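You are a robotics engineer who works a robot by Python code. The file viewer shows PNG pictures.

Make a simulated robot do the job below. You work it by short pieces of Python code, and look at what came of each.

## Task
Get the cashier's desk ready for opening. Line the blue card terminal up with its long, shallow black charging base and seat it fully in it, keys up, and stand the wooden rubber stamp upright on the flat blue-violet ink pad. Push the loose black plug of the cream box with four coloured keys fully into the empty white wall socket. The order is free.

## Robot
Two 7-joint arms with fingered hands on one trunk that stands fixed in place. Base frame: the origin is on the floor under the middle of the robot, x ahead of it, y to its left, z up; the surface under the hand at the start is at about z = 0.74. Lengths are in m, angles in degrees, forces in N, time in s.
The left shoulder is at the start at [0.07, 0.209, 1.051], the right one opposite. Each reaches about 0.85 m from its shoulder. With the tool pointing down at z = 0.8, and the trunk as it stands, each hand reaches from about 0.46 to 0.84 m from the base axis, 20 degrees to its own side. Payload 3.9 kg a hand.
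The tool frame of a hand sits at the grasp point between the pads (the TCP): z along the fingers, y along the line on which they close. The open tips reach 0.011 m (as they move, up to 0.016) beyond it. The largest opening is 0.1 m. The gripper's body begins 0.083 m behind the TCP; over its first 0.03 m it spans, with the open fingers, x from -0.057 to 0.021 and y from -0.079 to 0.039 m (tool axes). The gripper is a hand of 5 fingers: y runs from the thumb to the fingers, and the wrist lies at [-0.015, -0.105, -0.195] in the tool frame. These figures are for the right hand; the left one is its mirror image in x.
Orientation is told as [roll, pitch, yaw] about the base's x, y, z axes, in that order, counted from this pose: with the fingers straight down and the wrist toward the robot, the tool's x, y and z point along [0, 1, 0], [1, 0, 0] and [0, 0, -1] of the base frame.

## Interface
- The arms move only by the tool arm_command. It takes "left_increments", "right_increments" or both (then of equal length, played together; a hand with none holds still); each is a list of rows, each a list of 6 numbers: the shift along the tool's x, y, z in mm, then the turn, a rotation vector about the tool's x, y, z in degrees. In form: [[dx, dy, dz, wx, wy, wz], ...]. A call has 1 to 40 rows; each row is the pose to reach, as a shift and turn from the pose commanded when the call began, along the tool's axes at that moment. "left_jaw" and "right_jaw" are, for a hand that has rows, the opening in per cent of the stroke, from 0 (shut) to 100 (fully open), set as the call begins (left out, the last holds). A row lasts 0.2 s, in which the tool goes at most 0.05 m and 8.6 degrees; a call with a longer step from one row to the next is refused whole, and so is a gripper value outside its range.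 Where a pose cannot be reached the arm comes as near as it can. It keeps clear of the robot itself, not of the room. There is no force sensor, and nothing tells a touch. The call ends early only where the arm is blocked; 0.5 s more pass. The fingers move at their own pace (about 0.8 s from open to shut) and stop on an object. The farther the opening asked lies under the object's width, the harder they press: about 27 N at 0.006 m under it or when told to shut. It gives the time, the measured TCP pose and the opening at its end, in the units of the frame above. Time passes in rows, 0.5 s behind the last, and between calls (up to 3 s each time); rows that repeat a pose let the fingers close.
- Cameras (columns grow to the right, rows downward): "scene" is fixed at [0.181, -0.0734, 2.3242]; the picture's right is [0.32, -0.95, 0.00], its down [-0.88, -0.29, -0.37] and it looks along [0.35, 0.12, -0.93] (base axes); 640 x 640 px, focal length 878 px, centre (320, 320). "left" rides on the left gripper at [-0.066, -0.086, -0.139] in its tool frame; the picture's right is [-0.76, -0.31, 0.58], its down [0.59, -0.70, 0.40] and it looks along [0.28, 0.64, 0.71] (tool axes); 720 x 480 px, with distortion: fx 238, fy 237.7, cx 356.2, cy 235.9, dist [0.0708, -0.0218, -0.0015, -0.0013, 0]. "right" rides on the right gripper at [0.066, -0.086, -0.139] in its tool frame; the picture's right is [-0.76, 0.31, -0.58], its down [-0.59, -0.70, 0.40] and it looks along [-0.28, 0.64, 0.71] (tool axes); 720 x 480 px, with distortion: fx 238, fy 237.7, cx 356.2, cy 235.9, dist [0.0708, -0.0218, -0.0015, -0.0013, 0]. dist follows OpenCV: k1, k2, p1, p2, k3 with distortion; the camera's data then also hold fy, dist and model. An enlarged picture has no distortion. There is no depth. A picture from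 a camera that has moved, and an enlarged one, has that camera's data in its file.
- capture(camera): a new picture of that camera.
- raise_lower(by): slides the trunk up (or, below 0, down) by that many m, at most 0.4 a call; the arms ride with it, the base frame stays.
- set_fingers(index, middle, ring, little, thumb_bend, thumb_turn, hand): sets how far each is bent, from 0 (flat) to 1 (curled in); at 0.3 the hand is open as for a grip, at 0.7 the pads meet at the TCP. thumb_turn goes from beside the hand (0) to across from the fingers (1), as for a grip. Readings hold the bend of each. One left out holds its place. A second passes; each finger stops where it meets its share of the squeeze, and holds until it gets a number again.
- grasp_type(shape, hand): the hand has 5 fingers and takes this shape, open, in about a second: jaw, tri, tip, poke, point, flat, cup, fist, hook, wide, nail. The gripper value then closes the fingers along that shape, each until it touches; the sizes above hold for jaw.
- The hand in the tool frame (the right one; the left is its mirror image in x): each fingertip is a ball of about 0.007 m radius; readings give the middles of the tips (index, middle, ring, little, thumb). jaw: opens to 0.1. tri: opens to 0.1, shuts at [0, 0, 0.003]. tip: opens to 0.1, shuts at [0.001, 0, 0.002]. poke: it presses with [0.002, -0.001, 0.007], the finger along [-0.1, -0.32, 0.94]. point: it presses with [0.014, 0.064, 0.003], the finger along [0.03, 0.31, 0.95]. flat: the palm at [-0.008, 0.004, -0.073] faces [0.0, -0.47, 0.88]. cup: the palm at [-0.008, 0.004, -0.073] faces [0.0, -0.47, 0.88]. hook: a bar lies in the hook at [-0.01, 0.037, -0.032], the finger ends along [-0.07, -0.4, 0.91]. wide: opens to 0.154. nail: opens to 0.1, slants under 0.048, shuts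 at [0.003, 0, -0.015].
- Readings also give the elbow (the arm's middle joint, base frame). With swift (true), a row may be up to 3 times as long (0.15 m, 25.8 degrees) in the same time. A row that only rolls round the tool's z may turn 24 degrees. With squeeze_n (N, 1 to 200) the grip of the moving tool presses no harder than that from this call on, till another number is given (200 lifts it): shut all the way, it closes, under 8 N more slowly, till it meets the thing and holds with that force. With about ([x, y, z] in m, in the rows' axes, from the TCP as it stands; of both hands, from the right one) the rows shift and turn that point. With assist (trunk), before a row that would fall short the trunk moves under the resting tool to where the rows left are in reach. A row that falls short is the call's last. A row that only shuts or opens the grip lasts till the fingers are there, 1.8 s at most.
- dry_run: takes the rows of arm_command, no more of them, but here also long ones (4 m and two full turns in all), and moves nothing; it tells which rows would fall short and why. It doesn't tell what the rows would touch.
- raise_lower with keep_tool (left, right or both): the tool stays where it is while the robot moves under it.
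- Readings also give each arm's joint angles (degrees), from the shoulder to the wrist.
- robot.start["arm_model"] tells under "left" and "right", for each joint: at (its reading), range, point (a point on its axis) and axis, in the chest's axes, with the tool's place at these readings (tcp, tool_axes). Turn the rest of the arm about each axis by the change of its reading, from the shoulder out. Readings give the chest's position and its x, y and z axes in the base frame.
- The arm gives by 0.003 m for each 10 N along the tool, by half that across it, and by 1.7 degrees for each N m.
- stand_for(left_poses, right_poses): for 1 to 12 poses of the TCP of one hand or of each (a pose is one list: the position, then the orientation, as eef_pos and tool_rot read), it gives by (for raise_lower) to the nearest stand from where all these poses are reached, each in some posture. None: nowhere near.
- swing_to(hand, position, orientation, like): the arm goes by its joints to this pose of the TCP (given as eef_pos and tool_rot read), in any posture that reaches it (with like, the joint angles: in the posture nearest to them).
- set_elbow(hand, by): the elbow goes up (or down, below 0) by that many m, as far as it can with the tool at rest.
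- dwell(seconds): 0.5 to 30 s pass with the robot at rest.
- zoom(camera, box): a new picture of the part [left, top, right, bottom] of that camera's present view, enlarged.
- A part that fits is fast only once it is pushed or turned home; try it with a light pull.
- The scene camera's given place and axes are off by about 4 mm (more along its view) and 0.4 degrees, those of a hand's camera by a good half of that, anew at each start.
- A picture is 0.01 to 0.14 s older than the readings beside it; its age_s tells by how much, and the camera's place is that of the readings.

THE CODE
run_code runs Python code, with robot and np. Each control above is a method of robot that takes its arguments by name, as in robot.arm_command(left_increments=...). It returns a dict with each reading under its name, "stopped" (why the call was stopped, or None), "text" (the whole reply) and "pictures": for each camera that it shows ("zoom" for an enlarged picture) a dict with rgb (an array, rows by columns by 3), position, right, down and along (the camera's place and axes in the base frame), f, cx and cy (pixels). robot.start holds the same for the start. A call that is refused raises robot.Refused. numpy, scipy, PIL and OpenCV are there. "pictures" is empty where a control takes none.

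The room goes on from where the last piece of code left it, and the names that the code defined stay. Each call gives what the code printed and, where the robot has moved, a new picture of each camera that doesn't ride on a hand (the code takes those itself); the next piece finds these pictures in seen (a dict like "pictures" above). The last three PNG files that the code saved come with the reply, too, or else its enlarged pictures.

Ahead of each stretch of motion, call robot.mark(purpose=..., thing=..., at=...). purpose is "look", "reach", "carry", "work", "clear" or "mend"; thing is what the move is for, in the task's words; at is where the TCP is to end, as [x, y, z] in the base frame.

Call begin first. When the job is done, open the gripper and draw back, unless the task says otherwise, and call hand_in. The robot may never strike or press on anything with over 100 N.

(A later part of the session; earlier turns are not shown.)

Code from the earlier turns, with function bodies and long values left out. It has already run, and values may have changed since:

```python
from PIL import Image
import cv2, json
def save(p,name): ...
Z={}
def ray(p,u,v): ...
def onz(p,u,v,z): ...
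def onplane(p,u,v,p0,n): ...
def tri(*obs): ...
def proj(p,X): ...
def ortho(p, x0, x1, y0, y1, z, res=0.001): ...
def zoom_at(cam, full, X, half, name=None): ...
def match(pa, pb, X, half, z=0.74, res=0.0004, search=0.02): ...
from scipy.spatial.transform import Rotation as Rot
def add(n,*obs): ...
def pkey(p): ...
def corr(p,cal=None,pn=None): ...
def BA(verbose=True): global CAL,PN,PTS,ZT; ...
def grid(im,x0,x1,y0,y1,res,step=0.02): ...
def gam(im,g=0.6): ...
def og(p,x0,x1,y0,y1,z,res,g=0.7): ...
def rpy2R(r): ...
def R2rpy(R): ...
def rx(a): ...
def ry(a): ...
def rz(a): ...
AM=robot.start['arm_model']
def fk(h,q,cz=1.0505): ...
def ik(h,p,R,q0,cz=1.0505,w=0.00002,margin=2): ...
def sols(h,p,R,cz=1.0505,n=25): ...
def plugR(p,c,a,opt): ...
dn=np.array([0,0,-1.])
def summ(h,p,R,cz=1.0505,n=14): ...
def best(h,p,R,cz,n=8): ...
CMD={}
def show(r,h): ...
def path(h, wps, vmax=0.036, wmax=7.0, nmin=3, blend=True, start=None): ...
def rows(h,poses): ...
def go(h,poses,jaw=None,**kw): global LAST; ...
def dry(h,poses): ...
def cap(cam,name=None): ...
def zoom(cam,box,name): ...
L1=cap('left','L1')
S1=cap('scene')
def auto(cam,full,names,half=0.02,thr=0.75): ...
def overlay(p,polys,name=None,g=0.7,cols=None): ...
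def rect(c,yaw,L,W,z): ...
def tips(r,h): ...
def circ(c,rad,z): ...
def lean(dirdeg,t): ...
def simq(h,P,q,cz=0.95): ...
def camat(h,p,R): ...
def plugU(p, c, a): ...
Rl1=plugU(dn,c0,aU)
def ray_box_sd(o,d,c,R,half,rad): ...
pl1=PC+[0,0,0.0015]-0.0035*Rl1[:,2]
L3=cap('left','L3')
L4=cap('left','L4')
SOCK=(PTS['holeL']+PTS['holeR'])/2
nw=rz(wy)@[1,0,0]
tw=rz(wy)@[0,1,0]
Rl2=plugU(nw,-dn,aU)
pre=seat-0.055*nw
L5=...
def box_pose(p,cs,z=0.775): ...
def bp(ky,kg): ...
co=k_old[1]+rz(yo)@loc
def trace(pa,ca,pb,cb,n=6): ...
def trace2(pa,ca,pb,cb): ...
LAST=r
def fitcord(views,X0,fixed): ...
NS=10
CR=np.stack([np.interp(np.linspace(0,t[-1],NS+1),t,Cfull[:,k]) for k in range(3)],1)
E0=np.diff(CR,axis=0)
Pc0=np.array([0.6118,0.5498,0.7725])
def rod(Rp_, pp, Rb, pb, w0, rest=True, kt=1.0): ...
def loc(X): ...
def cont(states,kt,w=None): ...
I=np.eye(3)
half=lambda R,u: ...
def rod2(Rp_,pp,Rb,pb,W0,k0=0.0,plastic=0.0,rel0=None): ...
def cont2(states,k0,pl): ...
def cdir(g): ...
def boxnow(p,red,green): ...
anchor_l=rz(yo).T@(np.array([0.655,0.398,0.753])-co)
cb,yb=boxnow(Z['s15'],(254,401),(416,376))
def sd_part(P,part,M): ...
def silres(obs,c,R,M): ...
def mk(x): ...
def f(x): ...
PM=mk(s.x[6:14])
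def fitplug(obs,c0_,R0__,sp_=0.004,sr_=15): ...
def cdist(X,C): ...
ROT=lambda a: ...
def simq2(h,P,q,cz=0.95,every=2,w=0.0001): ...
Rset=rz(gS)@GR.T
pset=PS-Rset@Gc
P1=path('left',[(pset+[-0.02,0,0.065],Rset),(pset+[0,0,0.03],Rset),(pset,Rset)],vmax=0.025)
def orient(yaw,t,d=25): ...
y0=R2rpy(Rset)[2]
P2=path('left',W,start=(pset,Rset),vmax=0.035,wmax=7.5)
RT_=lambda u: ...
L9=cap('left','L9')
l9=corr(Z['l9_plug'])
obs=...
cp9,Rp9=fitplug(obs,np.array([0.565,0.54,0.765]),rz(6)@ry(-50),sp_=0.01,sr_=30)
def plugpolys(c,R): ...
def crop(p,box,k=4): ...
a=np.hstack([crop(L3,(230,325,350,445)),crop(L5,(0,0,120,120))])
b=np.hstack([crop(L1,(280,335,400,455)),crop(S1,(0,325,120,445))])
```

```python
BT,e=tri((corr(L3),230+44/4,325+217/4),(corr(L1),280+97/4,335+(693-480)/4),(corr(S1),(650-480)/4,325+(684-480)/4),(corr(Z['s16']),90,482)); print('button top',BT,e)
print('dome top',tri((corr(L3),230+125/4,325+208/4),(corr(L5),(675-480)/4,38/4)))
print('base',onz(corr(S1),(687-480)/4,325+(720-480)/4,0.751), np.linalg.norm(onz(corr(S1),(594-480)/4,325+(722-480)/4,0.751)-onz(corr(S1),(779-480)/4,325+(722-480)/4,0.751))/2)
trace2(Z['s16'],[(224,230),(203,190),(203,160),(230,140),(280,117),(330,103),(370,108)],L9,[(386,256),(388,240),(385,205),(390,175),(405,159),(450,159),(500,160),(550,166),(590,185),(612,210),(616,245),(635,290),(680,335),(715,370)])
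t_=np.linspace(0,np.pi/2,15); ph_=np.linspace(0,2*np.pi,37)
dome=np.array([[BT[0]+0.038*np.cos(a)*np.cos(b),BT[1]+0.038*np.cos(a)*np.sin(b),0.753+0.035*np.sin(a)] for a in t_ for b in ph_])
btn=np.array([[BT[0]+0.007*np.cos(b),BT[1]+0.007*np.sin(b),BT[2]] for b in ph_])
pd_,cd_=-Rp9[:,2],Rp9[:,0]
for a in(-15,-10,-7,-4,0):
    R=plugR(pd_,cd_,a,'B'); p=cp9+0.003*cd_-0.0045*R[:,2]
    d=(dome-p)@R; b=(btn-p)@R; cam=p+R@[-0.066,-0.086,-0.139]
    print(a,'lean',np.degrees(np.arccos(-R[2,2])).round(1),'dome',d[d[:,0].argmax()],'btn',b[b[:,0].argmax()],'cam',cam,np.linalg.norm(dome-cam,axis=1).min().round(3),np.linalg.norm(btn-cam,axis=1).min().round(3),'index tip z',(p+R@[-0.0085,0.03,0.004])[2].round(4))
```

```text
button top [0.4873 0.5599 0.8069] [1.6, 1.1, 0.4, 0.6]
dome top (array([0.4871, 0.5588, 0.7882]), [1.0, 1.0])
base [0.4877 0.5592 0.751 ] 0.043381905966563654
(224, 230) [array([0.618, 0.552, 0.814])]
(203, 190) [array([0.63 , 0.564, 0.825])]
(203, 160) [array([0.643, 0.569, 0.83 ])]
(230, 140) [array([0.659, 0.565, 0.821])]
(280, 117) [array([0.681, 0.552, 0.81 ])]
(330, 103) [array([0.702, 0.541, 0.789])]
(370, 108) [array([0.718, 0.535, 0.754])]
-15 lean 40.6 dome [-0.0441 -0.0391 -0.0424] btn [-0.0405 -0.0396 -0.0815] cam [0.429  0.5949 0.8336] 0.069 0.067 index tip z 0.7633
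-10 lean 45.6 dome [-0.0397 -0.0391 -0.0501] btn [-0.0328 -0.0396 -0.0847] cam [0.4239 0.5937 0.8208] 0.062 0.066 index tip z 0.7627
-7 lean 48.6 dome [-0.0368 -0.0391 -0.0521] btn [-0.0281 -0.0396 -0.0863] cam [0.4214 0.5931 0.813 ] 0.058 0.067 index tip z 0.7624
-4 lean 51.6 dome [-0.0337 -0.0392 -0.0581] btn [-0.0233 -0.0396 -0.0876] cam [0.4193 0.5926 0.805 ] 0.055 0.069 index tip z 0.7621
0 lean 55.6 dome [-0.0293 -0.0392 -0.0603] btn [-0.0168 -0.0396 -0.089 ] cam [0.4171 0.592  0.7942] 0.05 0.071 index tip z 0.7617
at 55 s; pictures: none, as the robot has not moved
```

```python
aB=-8.5
RB1=plugR(pd_,cd_,aB,'B'); pB1=cp9+0.003*cd_-0.0042*RB1[:,2]; print(pB1,R2rpy(RB1))
f_=cdir(12.7)
W=[(pset+[-0.008,0,0.065],Rset),(np.array([0.565,0.525,0.88]),orient(y0+45,25)),(np.array([0.57,0.515,0.89]),orient(y0+92,40)),(np.array([0.57,0.525,0.875]),orient(y0+140,45,18)),(pB1-0.015*f_+[0,0,0.05],RB1)]
P2=path('left',W,vmax=0.035,wmax=7.5); print(len(P2)); q=simq2('left',P2+[(pB1,RB1)],np.array(LAST['left_joint angles']),every=4)
rr=dry('left',P2+[(pB1,RB1)])
if 'every row is in reach' in rr['text']:
    robot.mark(purpose='mend',thing='loose black plug',at=list(map(float,pB1)))
    r=go('left',P2)
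    L10=cap('left','L10'); zoom('scene',[0,255,180,435],'s17')
```

```text
[0.5843 0.5395 0.771 ] [ 47.0567  -0.4605 -77.9735]
30
  0 [0.578 0.545 0.789] [ 124.   54.   41.   70.   44.  105. -106.] 0.0 0.0 step 1.0 elbow [0.24 0.43 1.03]
  4 [0.569 0.538 0.857] [ 132.   53.   39.   71.   42.  116. -100.] 0.0 0.0 step 6.0 elbow [0.22 0.43 1.06]
  8 [0.566 0.527 0.877] [133.  53.  43.  71.  40. 125. -75.] 0.0 0.0 step 6.0 elbow [0.22 0.43 1.06]
  12 [0.568 0.52  0.885] [130.  56.  52.  67.  45. 128. -52.] 0.0 0.0 step 6.0 elbow [0.22 0.44 1.05]
  16 [0.57  0.517 0.888] [125.  62.  64.  66.  53. 124. -26.] 0.0 0.0 step 5.0 elbow [0.21 0.45 1.03]
  20 [0.57  0.523 0.879] [118.  70.  75.  65.  69. 113.  -3.] 0.0 0.0 step 6.0 elbow [0.18 0.47 1.  ]
  24 [0.57  0.529 0.855] [110.  80.  81.  69.  91.  93.  21.] 0.0 0.0 step 6.0 elbow [0.14 0.49 0.97]
  28 [0.57  0.536 0.823] [104.  89.  79.  74. 117.  70.  37.] 0.0 0.0 step 6.0 elbow [0.1  0.5  0.95]
  30 [0.584 0.54  0.771] [ 98.  86.  75.  70. 129.  63.  31.] 0.1 0.0 step 10.0 elbow [0.12 0.49 0.95]
left hand would fall short: row 29 (row 29: the arm is stretched; short by 0.006 m and 287.0 degrees; another posture of the arm reaches the last pose; with assist the robot looks for a place from which the rows are in reach)
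left fingertips at the last pose, as now bent (base frame): [[0.588, 0.506, 0.762], [0.6, 0.508, 0.774], [0.567, 0.553, 0.817], [0.566, 0.553, 0.83], [0.579, 0.574, 0.769]]
at 55 s; pictures: scene
```

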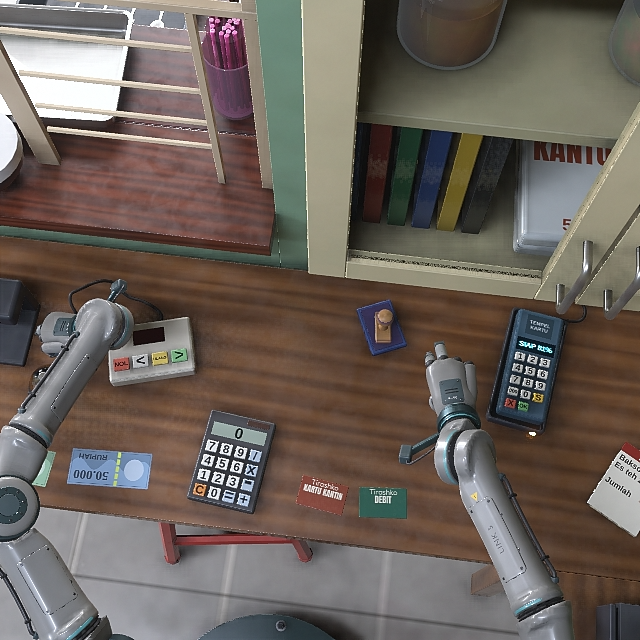

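```python
def rows(h,poses):
    p0,R0_=CMD[h]; out=[]; prev=np.zeros(3)
    for p,R in poses:
        rv=Rot.from_matrix(R0_.T@R).as_rotvec(); n=np.linalg.norm(rv)
        if n>1e-6:
            alt=rv-2*np.pi*rv/n
            if np.linalg.norm(alt-prev)<np.linalg.norm(rv-prev): rv=alt
        prev=rv; out.append([*map(float,R0_.T@(p-p0)*1000),*map(float,np.degrees(rv))])
    return out
rw=np.array(rows('left',P2)); print(np.linalg.norm(np.diff(rw[:,3:],axis=0),axis=1).round(1),np.linalg.norm(rw[-1,3:]))
rr=dry('left',P2+[(pB1,RB1)])
if 'every row is in reach' in rr['text']:
    robot.mark(purpose='mend',thing='loose black plug',at=list(map(float,pB1)))
    try:
        r=go('left',P2)
    except robot.Refused as e:
        print('refused',e); r=go('left',P2[:16]); r=go('left',P2[16:])
    L10=cap('left','L10'); zoom('scene',[0,255,180,435],'s17')
```

```text
[0.  1.1 7.6 7.6 7.6 7.6 7.6 7.6 7.5 7.6 7.6 7.6 7.6 7.6 7.6 7.8 7.9 7.9 7.9 7.9 8.  8.  8.2 8.3 8.4 8.5 8.6 6.5 2.2] 186.60038630367228
every row is in reach
left fingertips at the last pose, as now bent (base frame): [[0.588, 0.506, 0.762], [0.6, 0.508, 0.774], [0.567, 0.553, 0.817], [0.566, 0.553, 0.83], [0.579, 0.574, 0.769]]
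t 61.4 stopped None left [0.5685 0.5363 0.8217] [46.9, -0.5, -77.8] open 0.0556 | cmd [0.5696 0.5362 0.821 ] [ 47.1  -0.5 -78. ]
   q [102.6, 89.9, 79.7, 75.0, 119.2, 67.9, 38.6] elbow [0.1034, 0.4985, 0.9524] chest [0.0001, 0.0003, 0.9494]
   bend [0.48, 0.48, 0.93, 0.96, 0.48, 1.0] tips [[-0.0095, 0.0339, 0.0041], [0.0071, 0.0338, 0.0041], [0.0246, -0.017, -0.0408], [0.0332, -0.0163, -0.049], [-0.0008, -0.0344, 0.0025]]
at 61 s; pictures: scene, L10.png, s17.png
```

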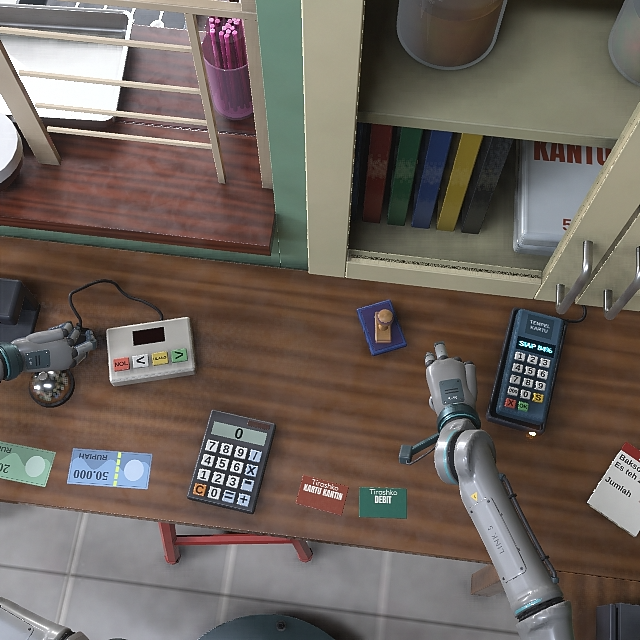

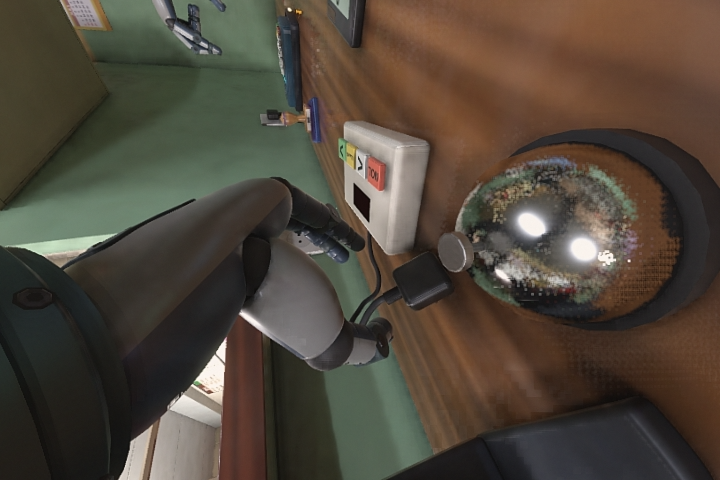

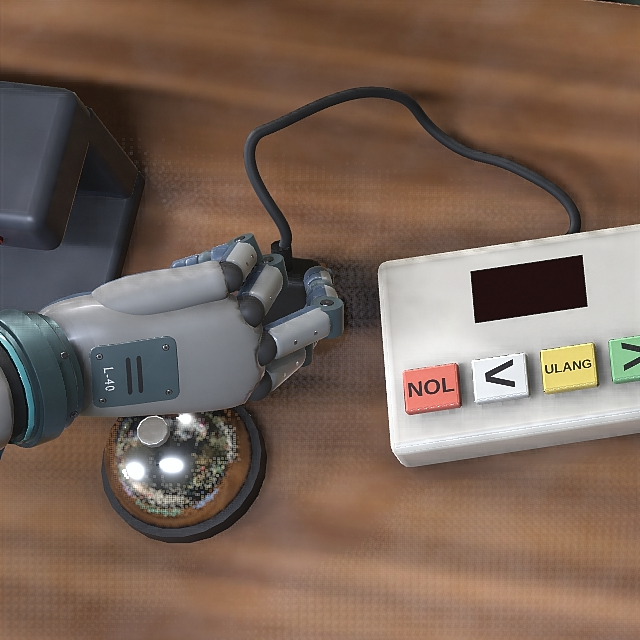

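```python
zoom('left',[365,225,485,335],'l10b'); overlay(Z['l10b'],plugpolys(cp9,Rp9)+[btn],'a.png',g=0.5); Image.fromarray(gam(Z['l10b']['rgb'],0.5)).save('b.png')
```

```text
at 61 s; pictures: l10b.png, a.png, b.png
```

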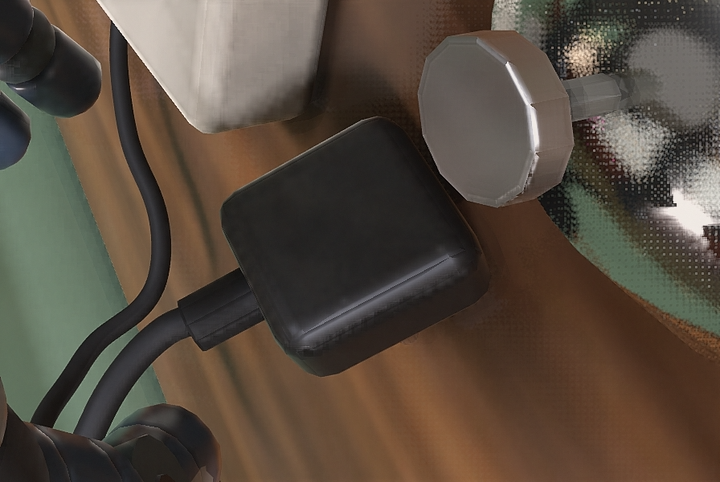

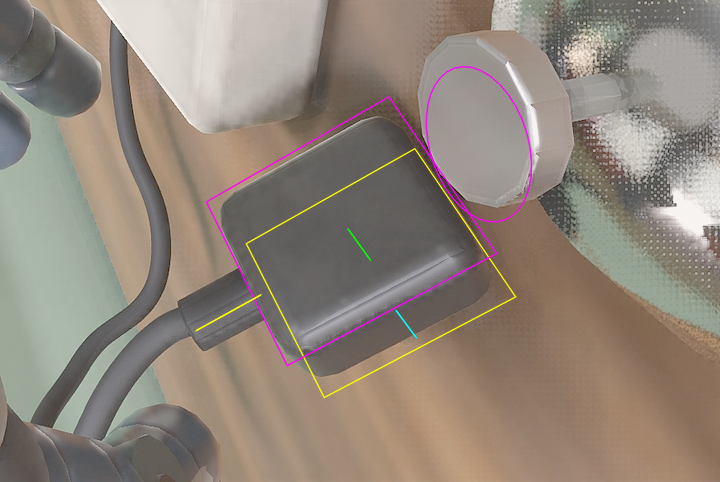

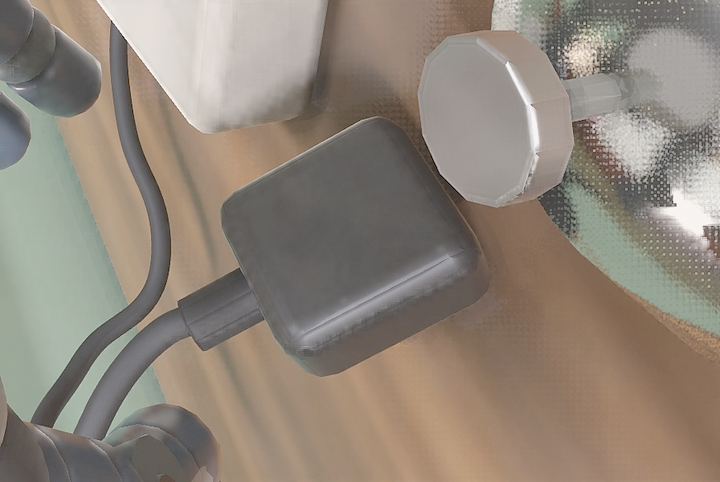

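```python
pB1=cp9+0.003*cd_-0.0042*RB1[:,2]+0.0008*RB1[:,1]
robot.mark(purpose='reach',thing='loose black plug',at=list(map(float,pB1)))
r=go('left',path('left',[(pB1,RB1)],vmax=0.014),jaw=49)
L11=cap('left','L11')
r=go('left',[(pB1,RB1)],jaw=0)
L12=cap('left','L12'); zoom('left',[330,230,430,340],'l12b'); Image.fromarray(gam(Z['l12b']['rgb'],0.5)).save('a.png')
```

```text
t 63.0 stopped None left [0.5851 0.5393 0.7713] [46.9, -0.4, -77.9] open 0.0511 | cmd [0.5844 0.5388 0.771 ] [ 47.1  -0.5 -78. ]
   q [98.1, 86.0, 75.1, 70.3, 129.3, 62.4, 31.4] elbow [0.1207, 0.4939, 0.9503] chest [0.0003, 0.0002, 0.9495]
   bend [0.5, 0.5, 0.94, 0.96, 0.5, 1.0] tips [[-0.0079, 0.0315, 0.0038], [0.009, 0.0314, 0.0029], [0.0246, -0.017, -0.0408], [0.0343, -0.0163, -0.0493], [0.0008, -0.0309, 0.0031]]
t 64.3 stopped None left [0.5849 0.5396 0.7714] [46.9, -0.4, -77.9] open 0.0327 | cmd [0.5844 0.5388 0.771 ] [ 47.1  -0.5 -78. ]
   q [98.1, 86.0, 75.1, 70.3, 129.3, 62.4, 31.4] elbow [0.1207, 0.4939, 0.9503] chest [0.0003, 0.0003, 0.9494]
   bend [0.59, 0.59, 0.95, 0.97, 0.56, 1.0] tips [[-0.0097, 0.0204, 0.0037], [0.0092, 0.0214, 0.0029], [0.0236, -0.0165, -0.0435], [0.0328, -0.0164, -0.0505], [-0.0005, -0.0231, 0.0019]]
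at 64 s; pictures: scene, L12.png, l12b.png, a.png
```

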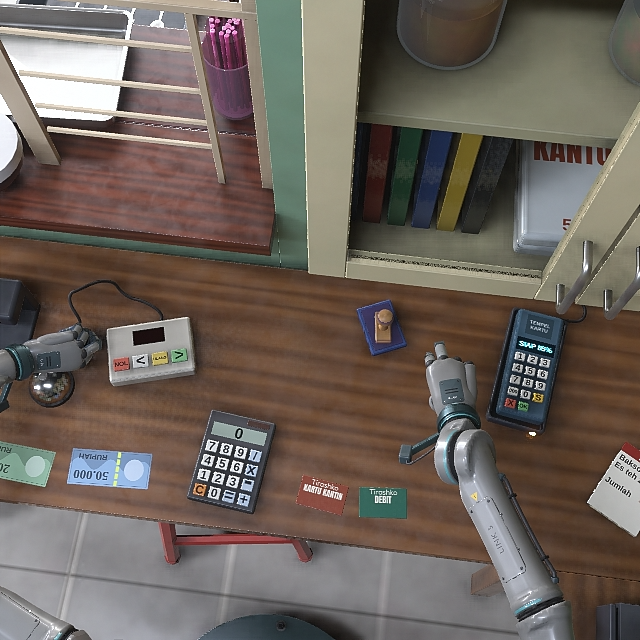

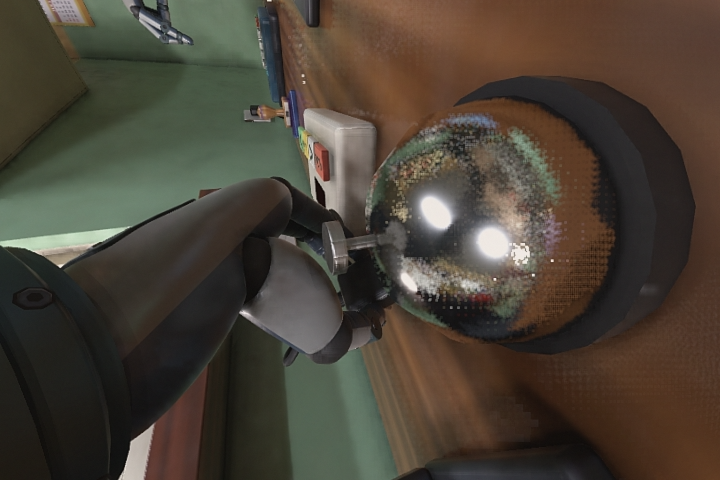

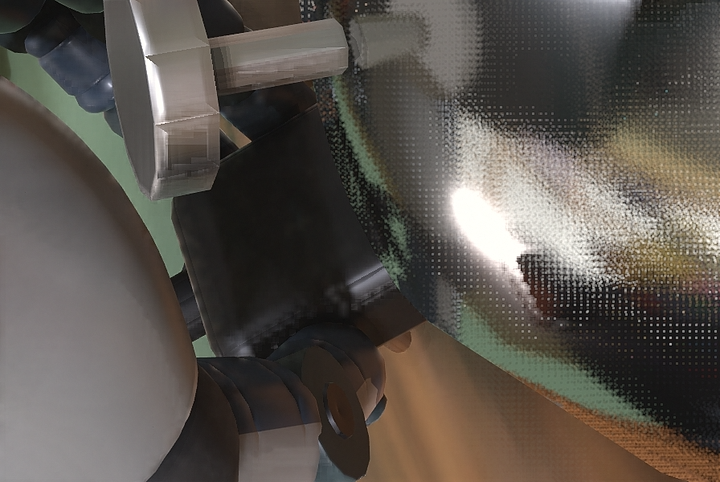

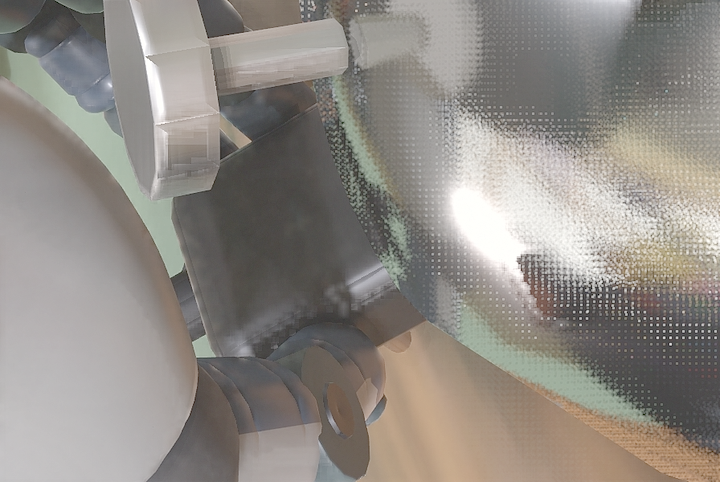

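```python
views2=[(Z['s17'],[(286,247),(280,220),(258,190),(250,160),(256,135),(290,117),(330,101),(370,91),(402,98),(425,123),(460,149),(500,163),(545,185),(572,210),(574,230)]),
 (L9,[(386,256),(388,240),(385,205),(390,175),(405,159),(450,159),(500,160),(550,166),(590,185),(612,210),(616,245),(635,290),(680,335),(715,370)]),
 (Z['l10b'],[(183,323),(150,340),(115,380),(90,430),(42,420),(75,370),(115,328),(150,295),(161,240),(145,180),(126,130),(118,50)])]
rel_tip=cp9+Rp9@[PM['sl'],0,PM['sz']]; anc=cb+rz(yb)@anchor_l
g=np.array([rel_tip,[0.618,0.552,0.814],[0.643,0.569,0.83],[0.681,0.552,0.81],[0.712,0.535,0.77],[0.70,0.49,0.75],[0.69,0.44,0.755],anc])
t=np.concatenate([[0],np.cumsum(np.linalg.norm(np.diff(g,axis=0),axis=1))]); X0=np.stack([np.interp(np.linspace(0,t[-1],15),t,g[:,k]) for k in range(3)],1)
C2,e=fitcord(views2,X0,{0:rel_tip,14:anc}); print(C2,e)
t=np.concatenate([[0],np.cumsum(np.linalg.norm(np.diff(C2,axis=0),axis=1))]); print(t[-1])
CR_old,E0_old,Pc0_old,co_home=CR,E0,Pc0,co.copy()
CR=np.stack([np.interp(np.linspace(0,t[-1],NS+1),t,C2[:,k]) for k in range(3)],1); E0=np.diff(CR,axis=0); Pc0=cp9
GR=RB1.T@Rp9; Gc=RB1.T@(cp9-pB1)
Rfin=np.stack([dn,np.cross(-nw,dn),-nw],1)  # plug frame when seated
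RB2=plugR(nw,dn,0,'B')
rv=Rot.from_matrix(RB2@RB1.T).as_rotvec(); ang=np.linalg.norm(rv); ax=rv/ang
if ax[0]<0: ax=-ax; ang=2*np.pi-ang
print(ax,np.degrees(ang))
RT_=lambda u: Rot.from_rotvec(ax*ang*u).as_matrix()@RB1
preB=SOCK-0.065*nw+[0,0,0.012]
W=[(pB1+[0.005,0,0.07],RB1),(np.array([0.635,0.52,0.865]),RT_(.25)),(np.array([0.70,0.46,0.87]),RT_(.55)),(np.array([0.745,0.38,0.872]),RT_(.85)),(preB,RB2)]
co=cb
st_=[(I,cp9,I,cb)]+[(R@RB1.T,p+R@Gc,I,cb) for p,R in W]+[(Rfin@Rp9.T,SOCK-0.012*nw,I,cb)]
w=None
for i in range(len(st_)-1):
    X,w=cont(st_[i:i+2],0.5,w)
    if i<len(W): print('   in tool frame',((X-W[i][0])@W[i][1]).round(3)[1:8].tolist())
print(loc(X)); co=co_home
P3=path('left',W,vmax=0.026,wmax=6.5); print(len(P3)); q=simq2('left',P3+[(SOCK-0.016*nw,RB2)],np.array(LAST['left_joint angles']),every=4)
rr=dry('left',P3+[(SOCK-0.016*nw,RB2)])
```

```text
[[0.6029 0.5421 0.7947]
 [0.6148 0.5433 0.814 ]
 [0.6251 0.5576 0.8282]
 [0.6443 0.5695 0.8294]
 [0.6631 0.5631 0.8187]
 [0.6804 0.5502 0.812 ]
 [0.6965 0.5411 0.7994]
 [0.7079 0.5367 0.7805]
 [0.7124 0.5238 0.7629]
 [0.6995 0.5059 0.7679]
 [0.6962 0.4856 0.7583]
 [0.6952 0.4629 0.7618]
 [0.6941 0.4405 0.7561]
 [0.6847 0.4196 0.7568]
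 [0.6646 0.409  0.7531]] 1.3177752765097976
0.3175064366617107
[ 0.9114  0.1883 -0.366 ] 180.62122748101118
   F [-0.6  2.4  3.3] |Fxy| 2.4 E 0.09
   in tool frame [[0.061, 0.002, -0.001], [0.082, -0.005, 0.018], [0.078, 0.01, 0.044], [0.07, 0.029, 0.067], [0.056, 0.036, 0.093], [0.037, 0.051, 0.101], [0.017, 0.073, 0.101]]
   F [ 0.6 -0.5  1. ] |Fxy| 0.8 E 0.06
   in tool frame [[0.06, -0.002, -0.004], [0.082, -0.014, 0.012], [0.083, -0.002, 0.039], [0.08, 0.019, 0.062], [0.065, 0.031, 0.087], [0.05, 0.051, 0.089], [0.039, 0.076, 0.079]]
   F [ 0.5 -1.3 -1.7] |Fxy| 1.4 E 0.24
   in tool frame [[0.06, -0.005, -0.003], [0.079, -0.02, 0.015], [0.076, -0.008, 0.042], [0.07, 0.015, 0.063], [0.051, 0.031, 0.082], [0.04, 0.052, 0.074], [0.036, 0.071, 0.052]]
   F [ 0.1 -1.4 -1.9] |Fxy| 1.4 E 0.42
   in tool frame [[0.06, -0.002, -0.002], [0.08, -0.011, 0.019], [0.079, 0.01, 0.04], [0.076, 0.039, 0.052], [0.062, 0.064, 0.064], [0.055, 0.084, 0.051], [0.055, 0.096, 0.024]]
   F [ 1.  -2.7 -1.6] |Fxy| 2.9 E 0.57
   in tool frame [[0.06, 0.001, -0.005], [0.084, -0.0, 0.013], [0.088, 0.026, 0.026], [0.09, 0.057, 0.028], [0.084, 0.087, 0.036], [0.079, 0.107, 0.02], [0.077, 0.118, -0.007]]
   F [ 4.1 -3.2 -1.5] |Fxy| 5.2 E 0.69
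[[-0.014  0.002 -0.034]
 [-0.018  0.004 -0.064]
 [-0.004  0.011 -0.089]
 [-0.005  0.04  -0.093]
 [-0.017  0.069 -0.096]
 [-0.021  0.099 -0.092]
 [-0.04   0.115 -0.085]
 [-0.068  0.121 -0.079]
 [-0.099  0.119 -0.085]
 [-0.129  0.116 -0.092]
 [-0.159  0.116 -0.089]]
32
  0 [0.585 0.539 0.778] [ 99.  86.  76.  70. 128.  63.  32.] 0.0 0.0 step 1.0 elbow [0.12 0.49 0.95]
  4 [0.598 0.535 0.846] [107.  82.  79.  69. 110.  74.  37.] 0.0 0.0 step 7.0 elbow [0.14 0.49 0.96]
  8 [0.625 0.524 0.86 ] [113.  73.  75.  68.  88.  81.  32.] 0.0 0.0 step 5.0 elbow [0.18 0.48 0.99]
  12 [0.655 0.502 0.867] [117.  63.  68.  70.  70.  84.  28.] 0.0 0.0 step 4.0 elbow [0.21 0.45 1.01]
  16 [0.687 0.472 0.869] [118.  53.  60.  72.  55.  85.  25.] 0.0 0.0 step 4.0 elbow [0.25 0.42 1.03]
  20 [0.713 0.438 0.871] [119.  43.  51.  74.  41.  87.  23.] 0.0 0.0 step 3.0 elbow [0.28 0.39 1.04]
  24 [0.735 0.399 0.872] [118.  32.  41.  75.  29.  89.  20.] 0.0 0.0 step 3.0 elbow [0.3  0.35 1.05]
  28 [0.763 0.346 0.863] [114.  20.  31.  72.  18.  90.  16.] 0.0 0.0 step 3.0 elbow [0.33 0.29 1.04]
  32 [0.828 0.324 0.842] [99. 10. 31. 45. 17. 79.  9.] 0.2 0.0 step 23.0 elbow [0.36 0.25 0.97]
every row is in reach
left fingertips at the last pose, as now bent (base frame): [[0.827, 0.345, 0.851], [0.826, 0.345, 0.833], [0.789, 0.299, 0.818], [0.781, 0.298, 0.809], [0.834, 0.301, 0.842]]
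at 64 s; pictures: scene
```

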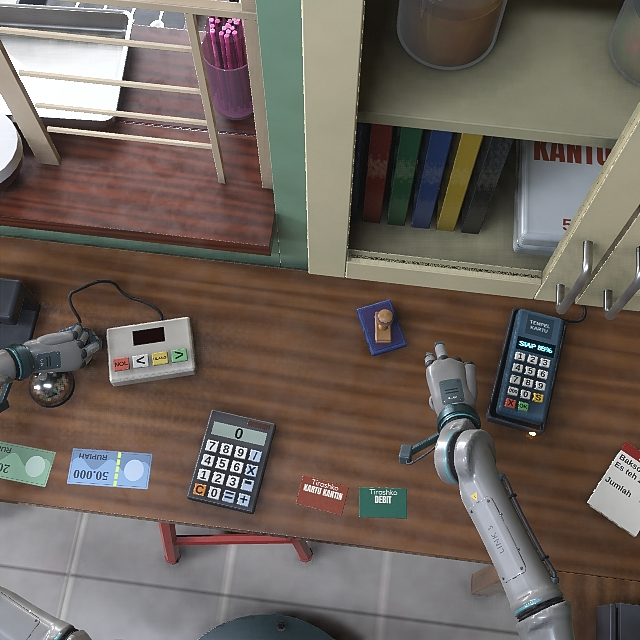

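```python
robot.mark(purpose='carry',thing='loose black plug',at=list(map(float,preB)))
r=go('left',P3)
L13=cap('left','L13'); R13=cap('right','R13'); zoom('scene',[90,200,290,400],'s18')
```

```text
t 71.0 stopped None left [0.7804 0.3151 0.8528] [-90.3, -0.2, 101.8] open 0.0269 | cmd [0.7796 0.3141 0.8536] [-90.    0.  101.5]
   q [108.5, 16.5, 31.2, 67.1, 8.3, 92.4, 9.5] elbow [0.3435, 0.2759, 1.0152] chest [0.0003, -0.0014, 0.9529]
   bend [0.59, 0.59, 1.0, 1.0, 0.58, 1.0] tips [[-0.0083, 0.0208, 0.0035], [0.0092, 0.0214, 0.0029], [0.0224, -0.0178, -0.055], [0.0326, -0.017, -0.0638], [0.0011, -0.0239, 0.0012]]
at 71 s; pictures: scene, L13.png, R13.png, s18.png
```

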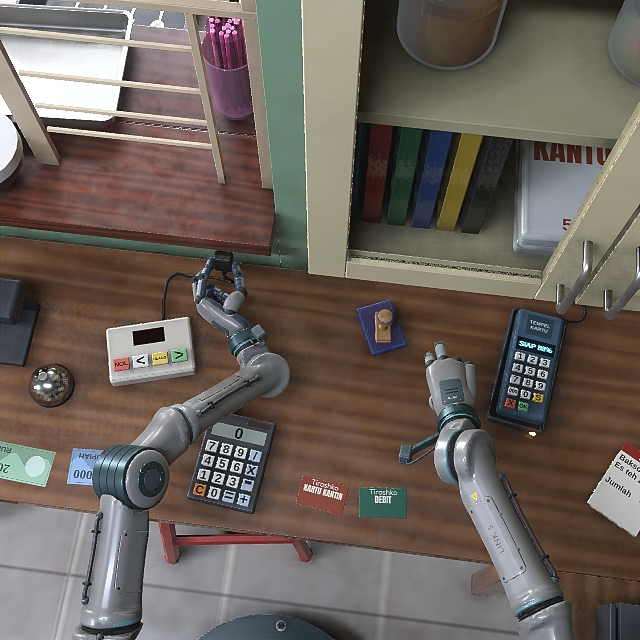

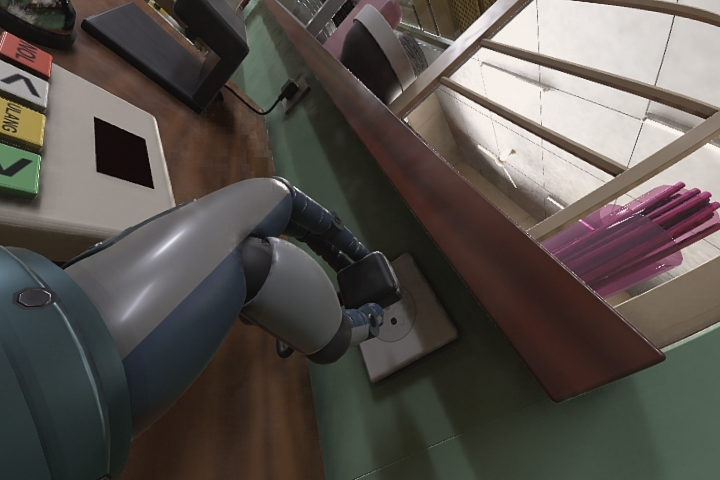

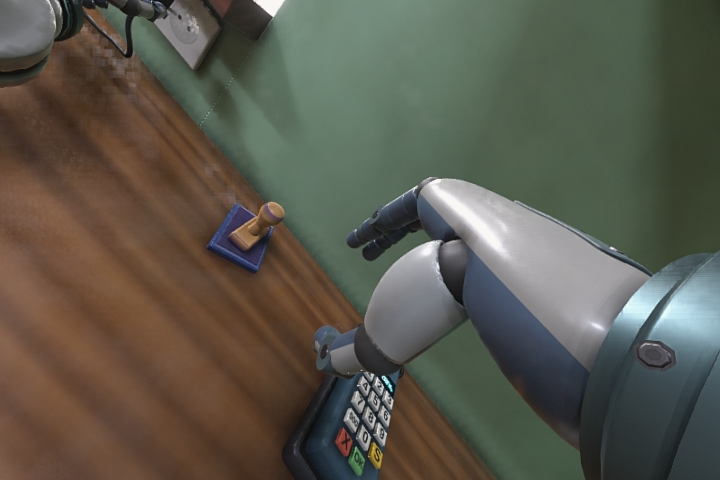

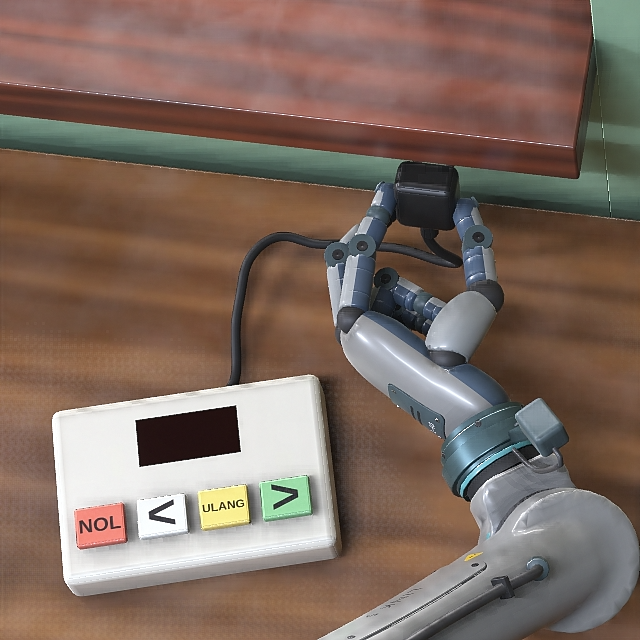

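```python
zoom('left',[325,235,435,345],'l13b'); zoom('right',[130,0,210,54],'r13b'); zoom('scene',[200,240,250,290],'s18b')
for n in('l13b','r13b','s18b'): Image.fromarray(gam(Z[n]['rgb'],0.55)).save(n+'.png')
```

```text
at 71 s; pictures: l13b.png, r13b.png, s18b.png
```

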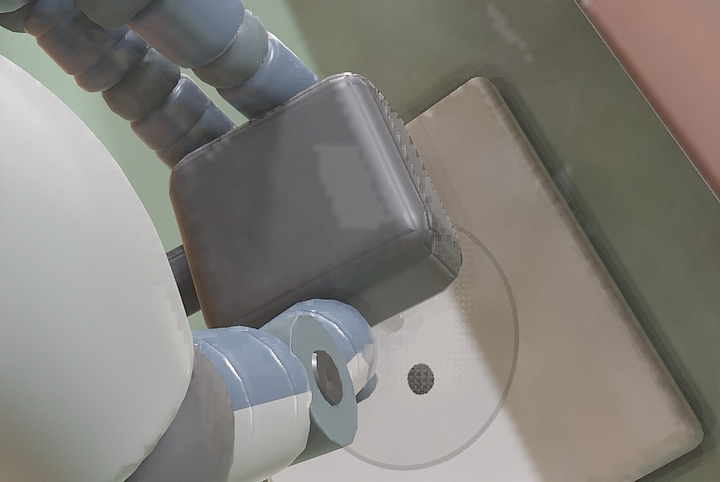

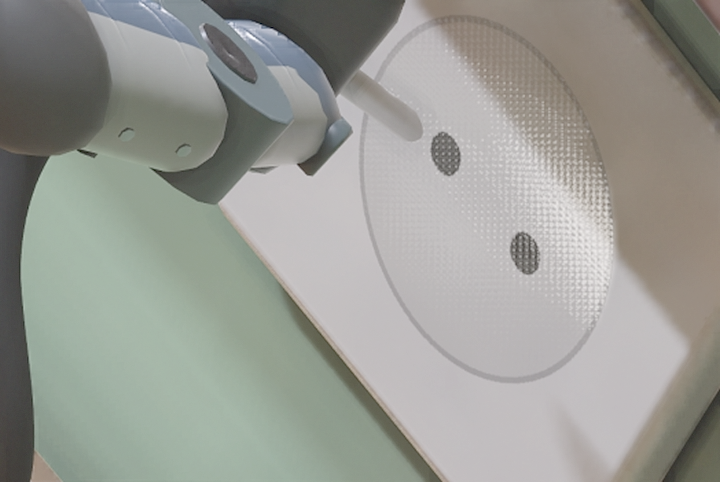

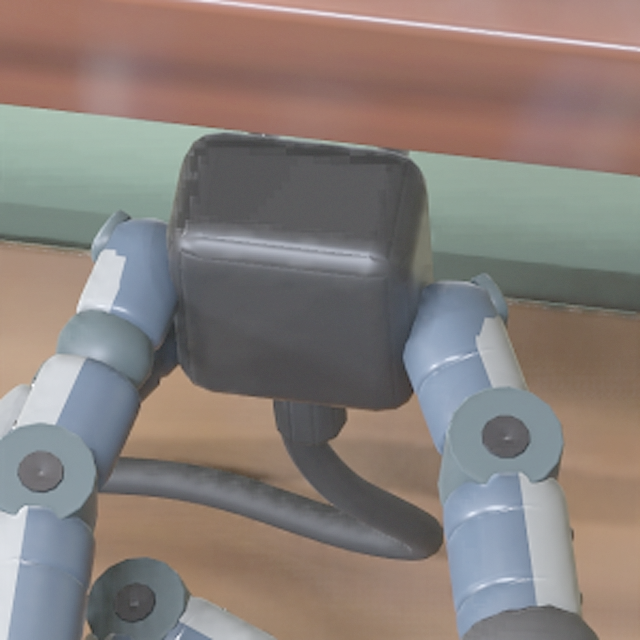

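```python
def reg(p,pairs):
    q=corr(p); d=[]
    for X,(u,v) in pairs:
        o,dd=ray(q,u,v); w=X-o; d.append(w-dd*(w@dd))
    d=np.mean(d,0); print('reg shift',(d*1000).round(1)); q['position']=q['position']+d; return q
HL,HR=PTS['holeL'],PTS['holeR']
lq=reg(Z['l13b'],[(HR,(420.5,378.5))]); rq=reg(Z['r13b'],[(HL,(446,153.5)),(HR,(525,253))]); sq=corr(Z['s18b'])
obs=[(lq,'b',[(171,178),(190,154),(235,128),(290,99),(335,76),(360,76),(385,98),(410,136),(440,196),(461,250),(455,280),(420,301),(380,323),(205,318),(190,268),(173,208)],1),
 (lq,'s',[(169,252),(182,245),(190,316)],0.5),(lq,'L',[(390,333),(401,329),(404,315)],0.5),
 (rq,'b',[(404,5),(385,38),(358,72),(340,90)],1),(rq,'L',[(362,72),(390,92),(415,112),(423,130),(412,141),(385,126),(355,103)],1),
 (sq,'b',[(215,133),(190,150),(176,195),(178,350),(190,381),(240,394),(320,403),(385,410),(410,395),(433,265),(428,200),(415,165),(370,149),(290,139)],0.4),
 (sq,'s',[(274,405),(277,430),(347,412),(342,433)],0.3)]
pt_,Rt_=CMD['left']
c13,R13p=fitplug(obs,pt_+Rt_@Gc,Rt_@GR)
def report(c,R):
    p=-R[:,2]; print('pins dir: yaw',np.degrees(np.arctan2(p@tw,p@nw)).round(1),'pitch',np.degrees(np.arcsin(p[2])).round(1),'roll',np.degrees(np.arcsin(R[2,1])).round(1))
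    print('centre',loc(c[None]*1)[0],'tips',[((np.array([(X-SOCK)@nw,(X-SOCK)@tw,X[2]-SOCK[2]]))*1000).round(1) for X in(c+R@[0,0.0095,-PM['pl']],c+R@[0,-0.0095,-PM['pl']])])
report(c13,R13p)
GR=Rt_.T@R13p; Gc=Rt_.T@(c13-pt_); print(Gc)
def ov(q,polys,g=0.55):
    im=np.ascontiguousarray(gam(q['rgb'],g))
    for i,P in enumerate(polys):
        uv=proj(q,np.array(P)); cv2.polylines(im,[np.round(uv*16).astype(np.int32)],True,[(255,255,0),(255,0,255),(0,255,0),(0,255,255)][i%4],1,cv2.LINE_AA,4)
    return im
Image.fromarray(np.vstack([ov(lq,plugpolys(c13,R13p)),ov(rq,plugpolys(c13,R13p))])).save('a.png')
```

```text
reg shift [0.3 1.7 3.2]
reg shift [-0.1  0.2  0.3]
rms 1.11 dx [ 0.0036  0.0028  0.0007 -0.0545 -1.6499 -2.1635] sd [0.0002 0.0002 0.0002 0.6227 0.4586 0.4987]
pins dir: yaw 0.1 pitch -10.1 roll -2.1
centre [-0.056  0.001  0.016] tips [array([-25.9,  -8.2,   9.9]), array([-25.8,  10.8,  10.6])]
[-0.0037  0.0012  0.0088]
at 71 s; pictures: a.png
```

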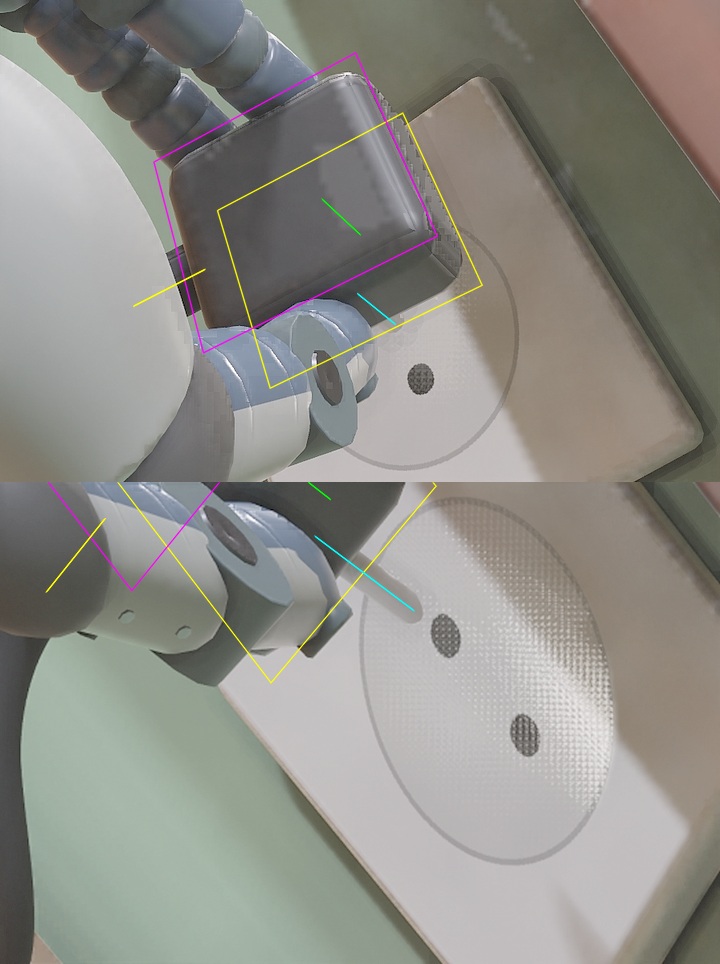

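```python
c13b,R13b=fitplug(obs[:5],c13,R13p); report(c13b,R13b); print('in hand',Rt_.T@(c13b-pt_))
l0=corr(Z['l13b']); cc,RR=fitplug([(l0,)+o[1:] for o in obs[:3]],c13,R13p); report(cc,RR); print('left only, in hand',Rt_.T@(cc-pt_))
cc,RR=fitplug(obs[5:]+[(corr(Z['r13b']),)+o[1:] for o in obs[3:5]],c13,R13p); report(cc,RR); print('scene+right, in hand',Rt_.T@(cc-pt_))
print('cam in tool',Rt_.T@(L13['position']-pt_),'earlier',RB1.T@(L12['position']-pB1),Rl1.T@(L4['position']-pl1),Rl2.T@(L5['position']-pre))
def axes(h,q,cz=0.95):
    m=AM[h]; R=np.eye(3); out=[]
    for i in range(7):
        ax=np.array(m['axis'][i]); ax=ax/np.linalg.norm(ax); out.append(R@ax); R=R@Rot.from_rotvec(ax*np.radians(q[i]-m['at'][i])).as_matrix()
    return np.array(out)
q16=[122.6,54.4,41.1,70.0,43.8,103.4,-104.9]; pw=fk('left',q16,0.951)[2][5]; a6=axes('left',q16)[5]; print(a6)
im=overlay(Z['s16'],[[pw+k*0.01*a6] for k in range(-6,7)],cols=[(255,0,0)]*6+[(0,255,0)]+[(0,0,255)]*6)
qn=LAST['left_joint angles']; pw=fk('left',qn,0.9529)[2][5]; a6=axes('left',qn)[5]; print(pw,a6, fk('left',qn,0.9529)[0])
zoom('right',[0,0,150,110],'r13w')
im2=overlay(Z['r13w'],[[pw+k*0.01*a6] for k in range(-6,7)],cols=[(255,0,0)]*6+[(0,255,0)]+[(0,0,255)]*6)
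Image.fromarray(im).save('a.png'); Image.fromarray(im2).save('b.png')
```

```text
rms 1.26 dx [ 0.0002  0.0002 -0.0001 -0.0254  0.0168 -0.0504] sd [0.0003 0.0004 0.0002 0.6467 0.5117 0.5948]
pins dir: yaw 0.1 pitch -10.1 roll -2.2
centre [-0.056  0.001  0.016] tips [array([-25.7,  -8.1,   9.9]), array([-25.6,  10.9,  10.6])]
in hand [-0.0036  0.0014  0.009 ]
rms 0.47 dx [-0.002  -0.003  -0.0024  0.1562  0.5083  0.535 ] sd [0.0004 0.0004 0.0002 1.1431 0.9574 0.693 ]
pins dir: yaw -0.1 pitch -9.6 roll -1.6
centre [-0.059 -0.001  0.013] tips [array([-28.4, -10.8,   7.9]), array([-28.3,   8.2,   8.4])]
left only, in hand [-0.0013 -0.0013  0.0062]
rms 0.96 dx [ 0.0007  0.0001 -0.001  -0.56    1.0321 -0.4843] sd [0.0003 0.0003 0.0005 0.8747 0.873  0.8432]
pins dir: yaw 0.6 pitch -9.1 roll -2.7
centre [-0.056  0.001  0.015] tips [array([-25.1,  -8. ,   9.4]), array([-25.1,  11. ,  10.3])]
scene+right, in hand [-0.0027  0.0012  0.0095]
cam in tool [-0.0654 -0.0868 -0.1386] earlier [-0.0638 -0.0855 -0.1397] [-0.0634 -0.0866 -0.1408] [-0.0646 -0.0861 -0.1387]
[-0.2844  0.303   0.9096]
[0.6111 0.1724 0.8376] [-0.225  -0.4723  0.8523] [0.7802 0.3152 0.8536]
at 71 s; pictures: r13w.png, a.png, b.png
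```

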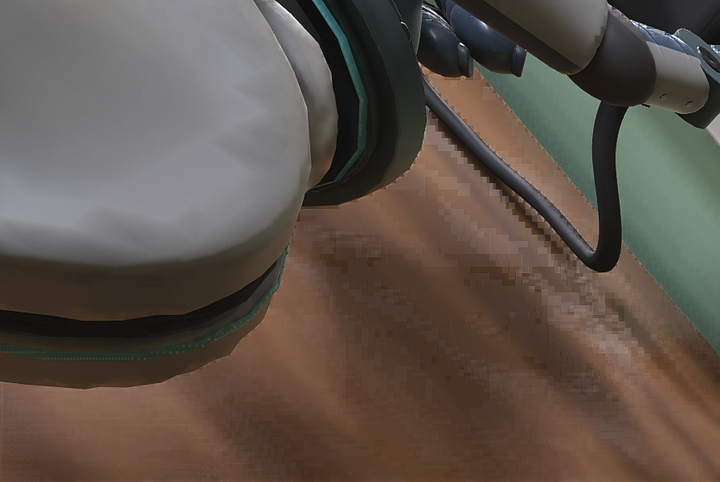

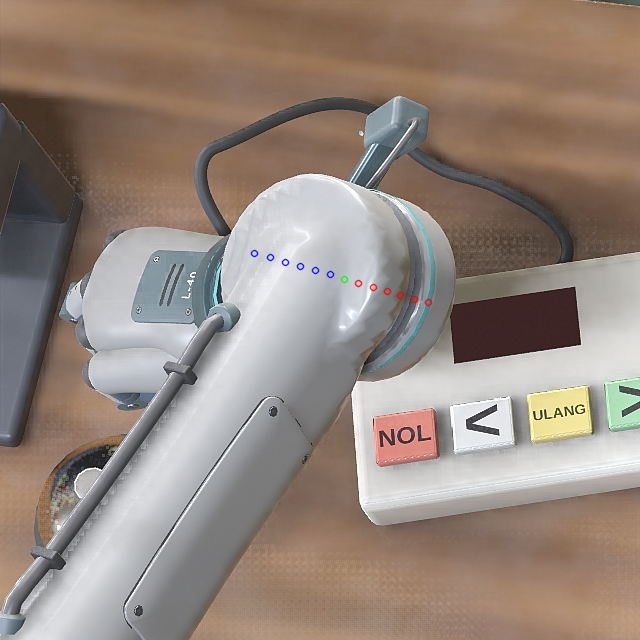

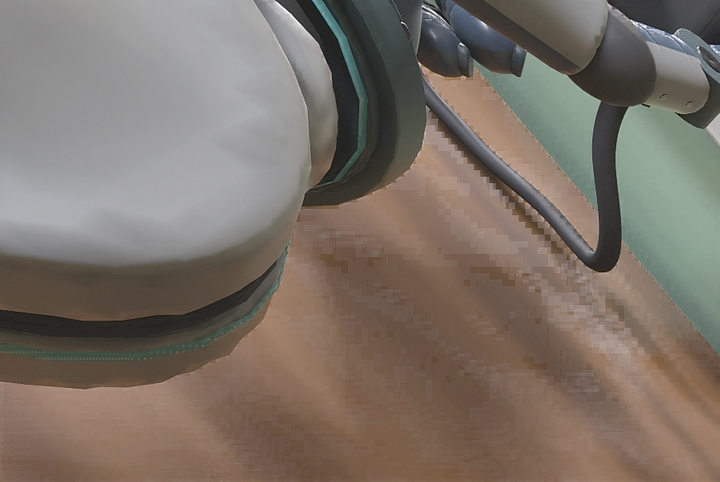

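```python
def drum(q,cz,L,rad):
    pw=fk('left',q,cz)[2][5]; a6=axes('left',q)[5]; u=np.cross(a6,[1,0,0]); u/=np.linalg.norm(u); v=np.cross(a6,u)
    return np.array([pw-L*a6+rad*(np.cos(t)*u+np.sin(t)*v) for t in np.linspace(0,2*np.pi,40)])
cfg=[(0.03,0.04),(0.045,0.04),(0.055,0.037)]
im=overlay(Z['s16'],[drum(q16,0.951,*c) for c in cfg]); im2=overlay(Z['r13w'],[drum(qn,0.9529,*c) for c in cfg])
Image.fromarray(im).save('a.png'); Image.fromarray(im2).save('b.png')
print([drum(qn,0.9529,*c)[:,2].min() for c in cfg])
overlay(Z['s18'],[drum(qn,0.9529,*c) for c in cfg+[(0,0.04)]],'c.png')
```

```text
[np.float64(0.7911427154636628), np.float64(0.7783587927998927), np.float64(0.7714052968668161)]
at 71 s; pictures: a.png, b.png, c.png
```

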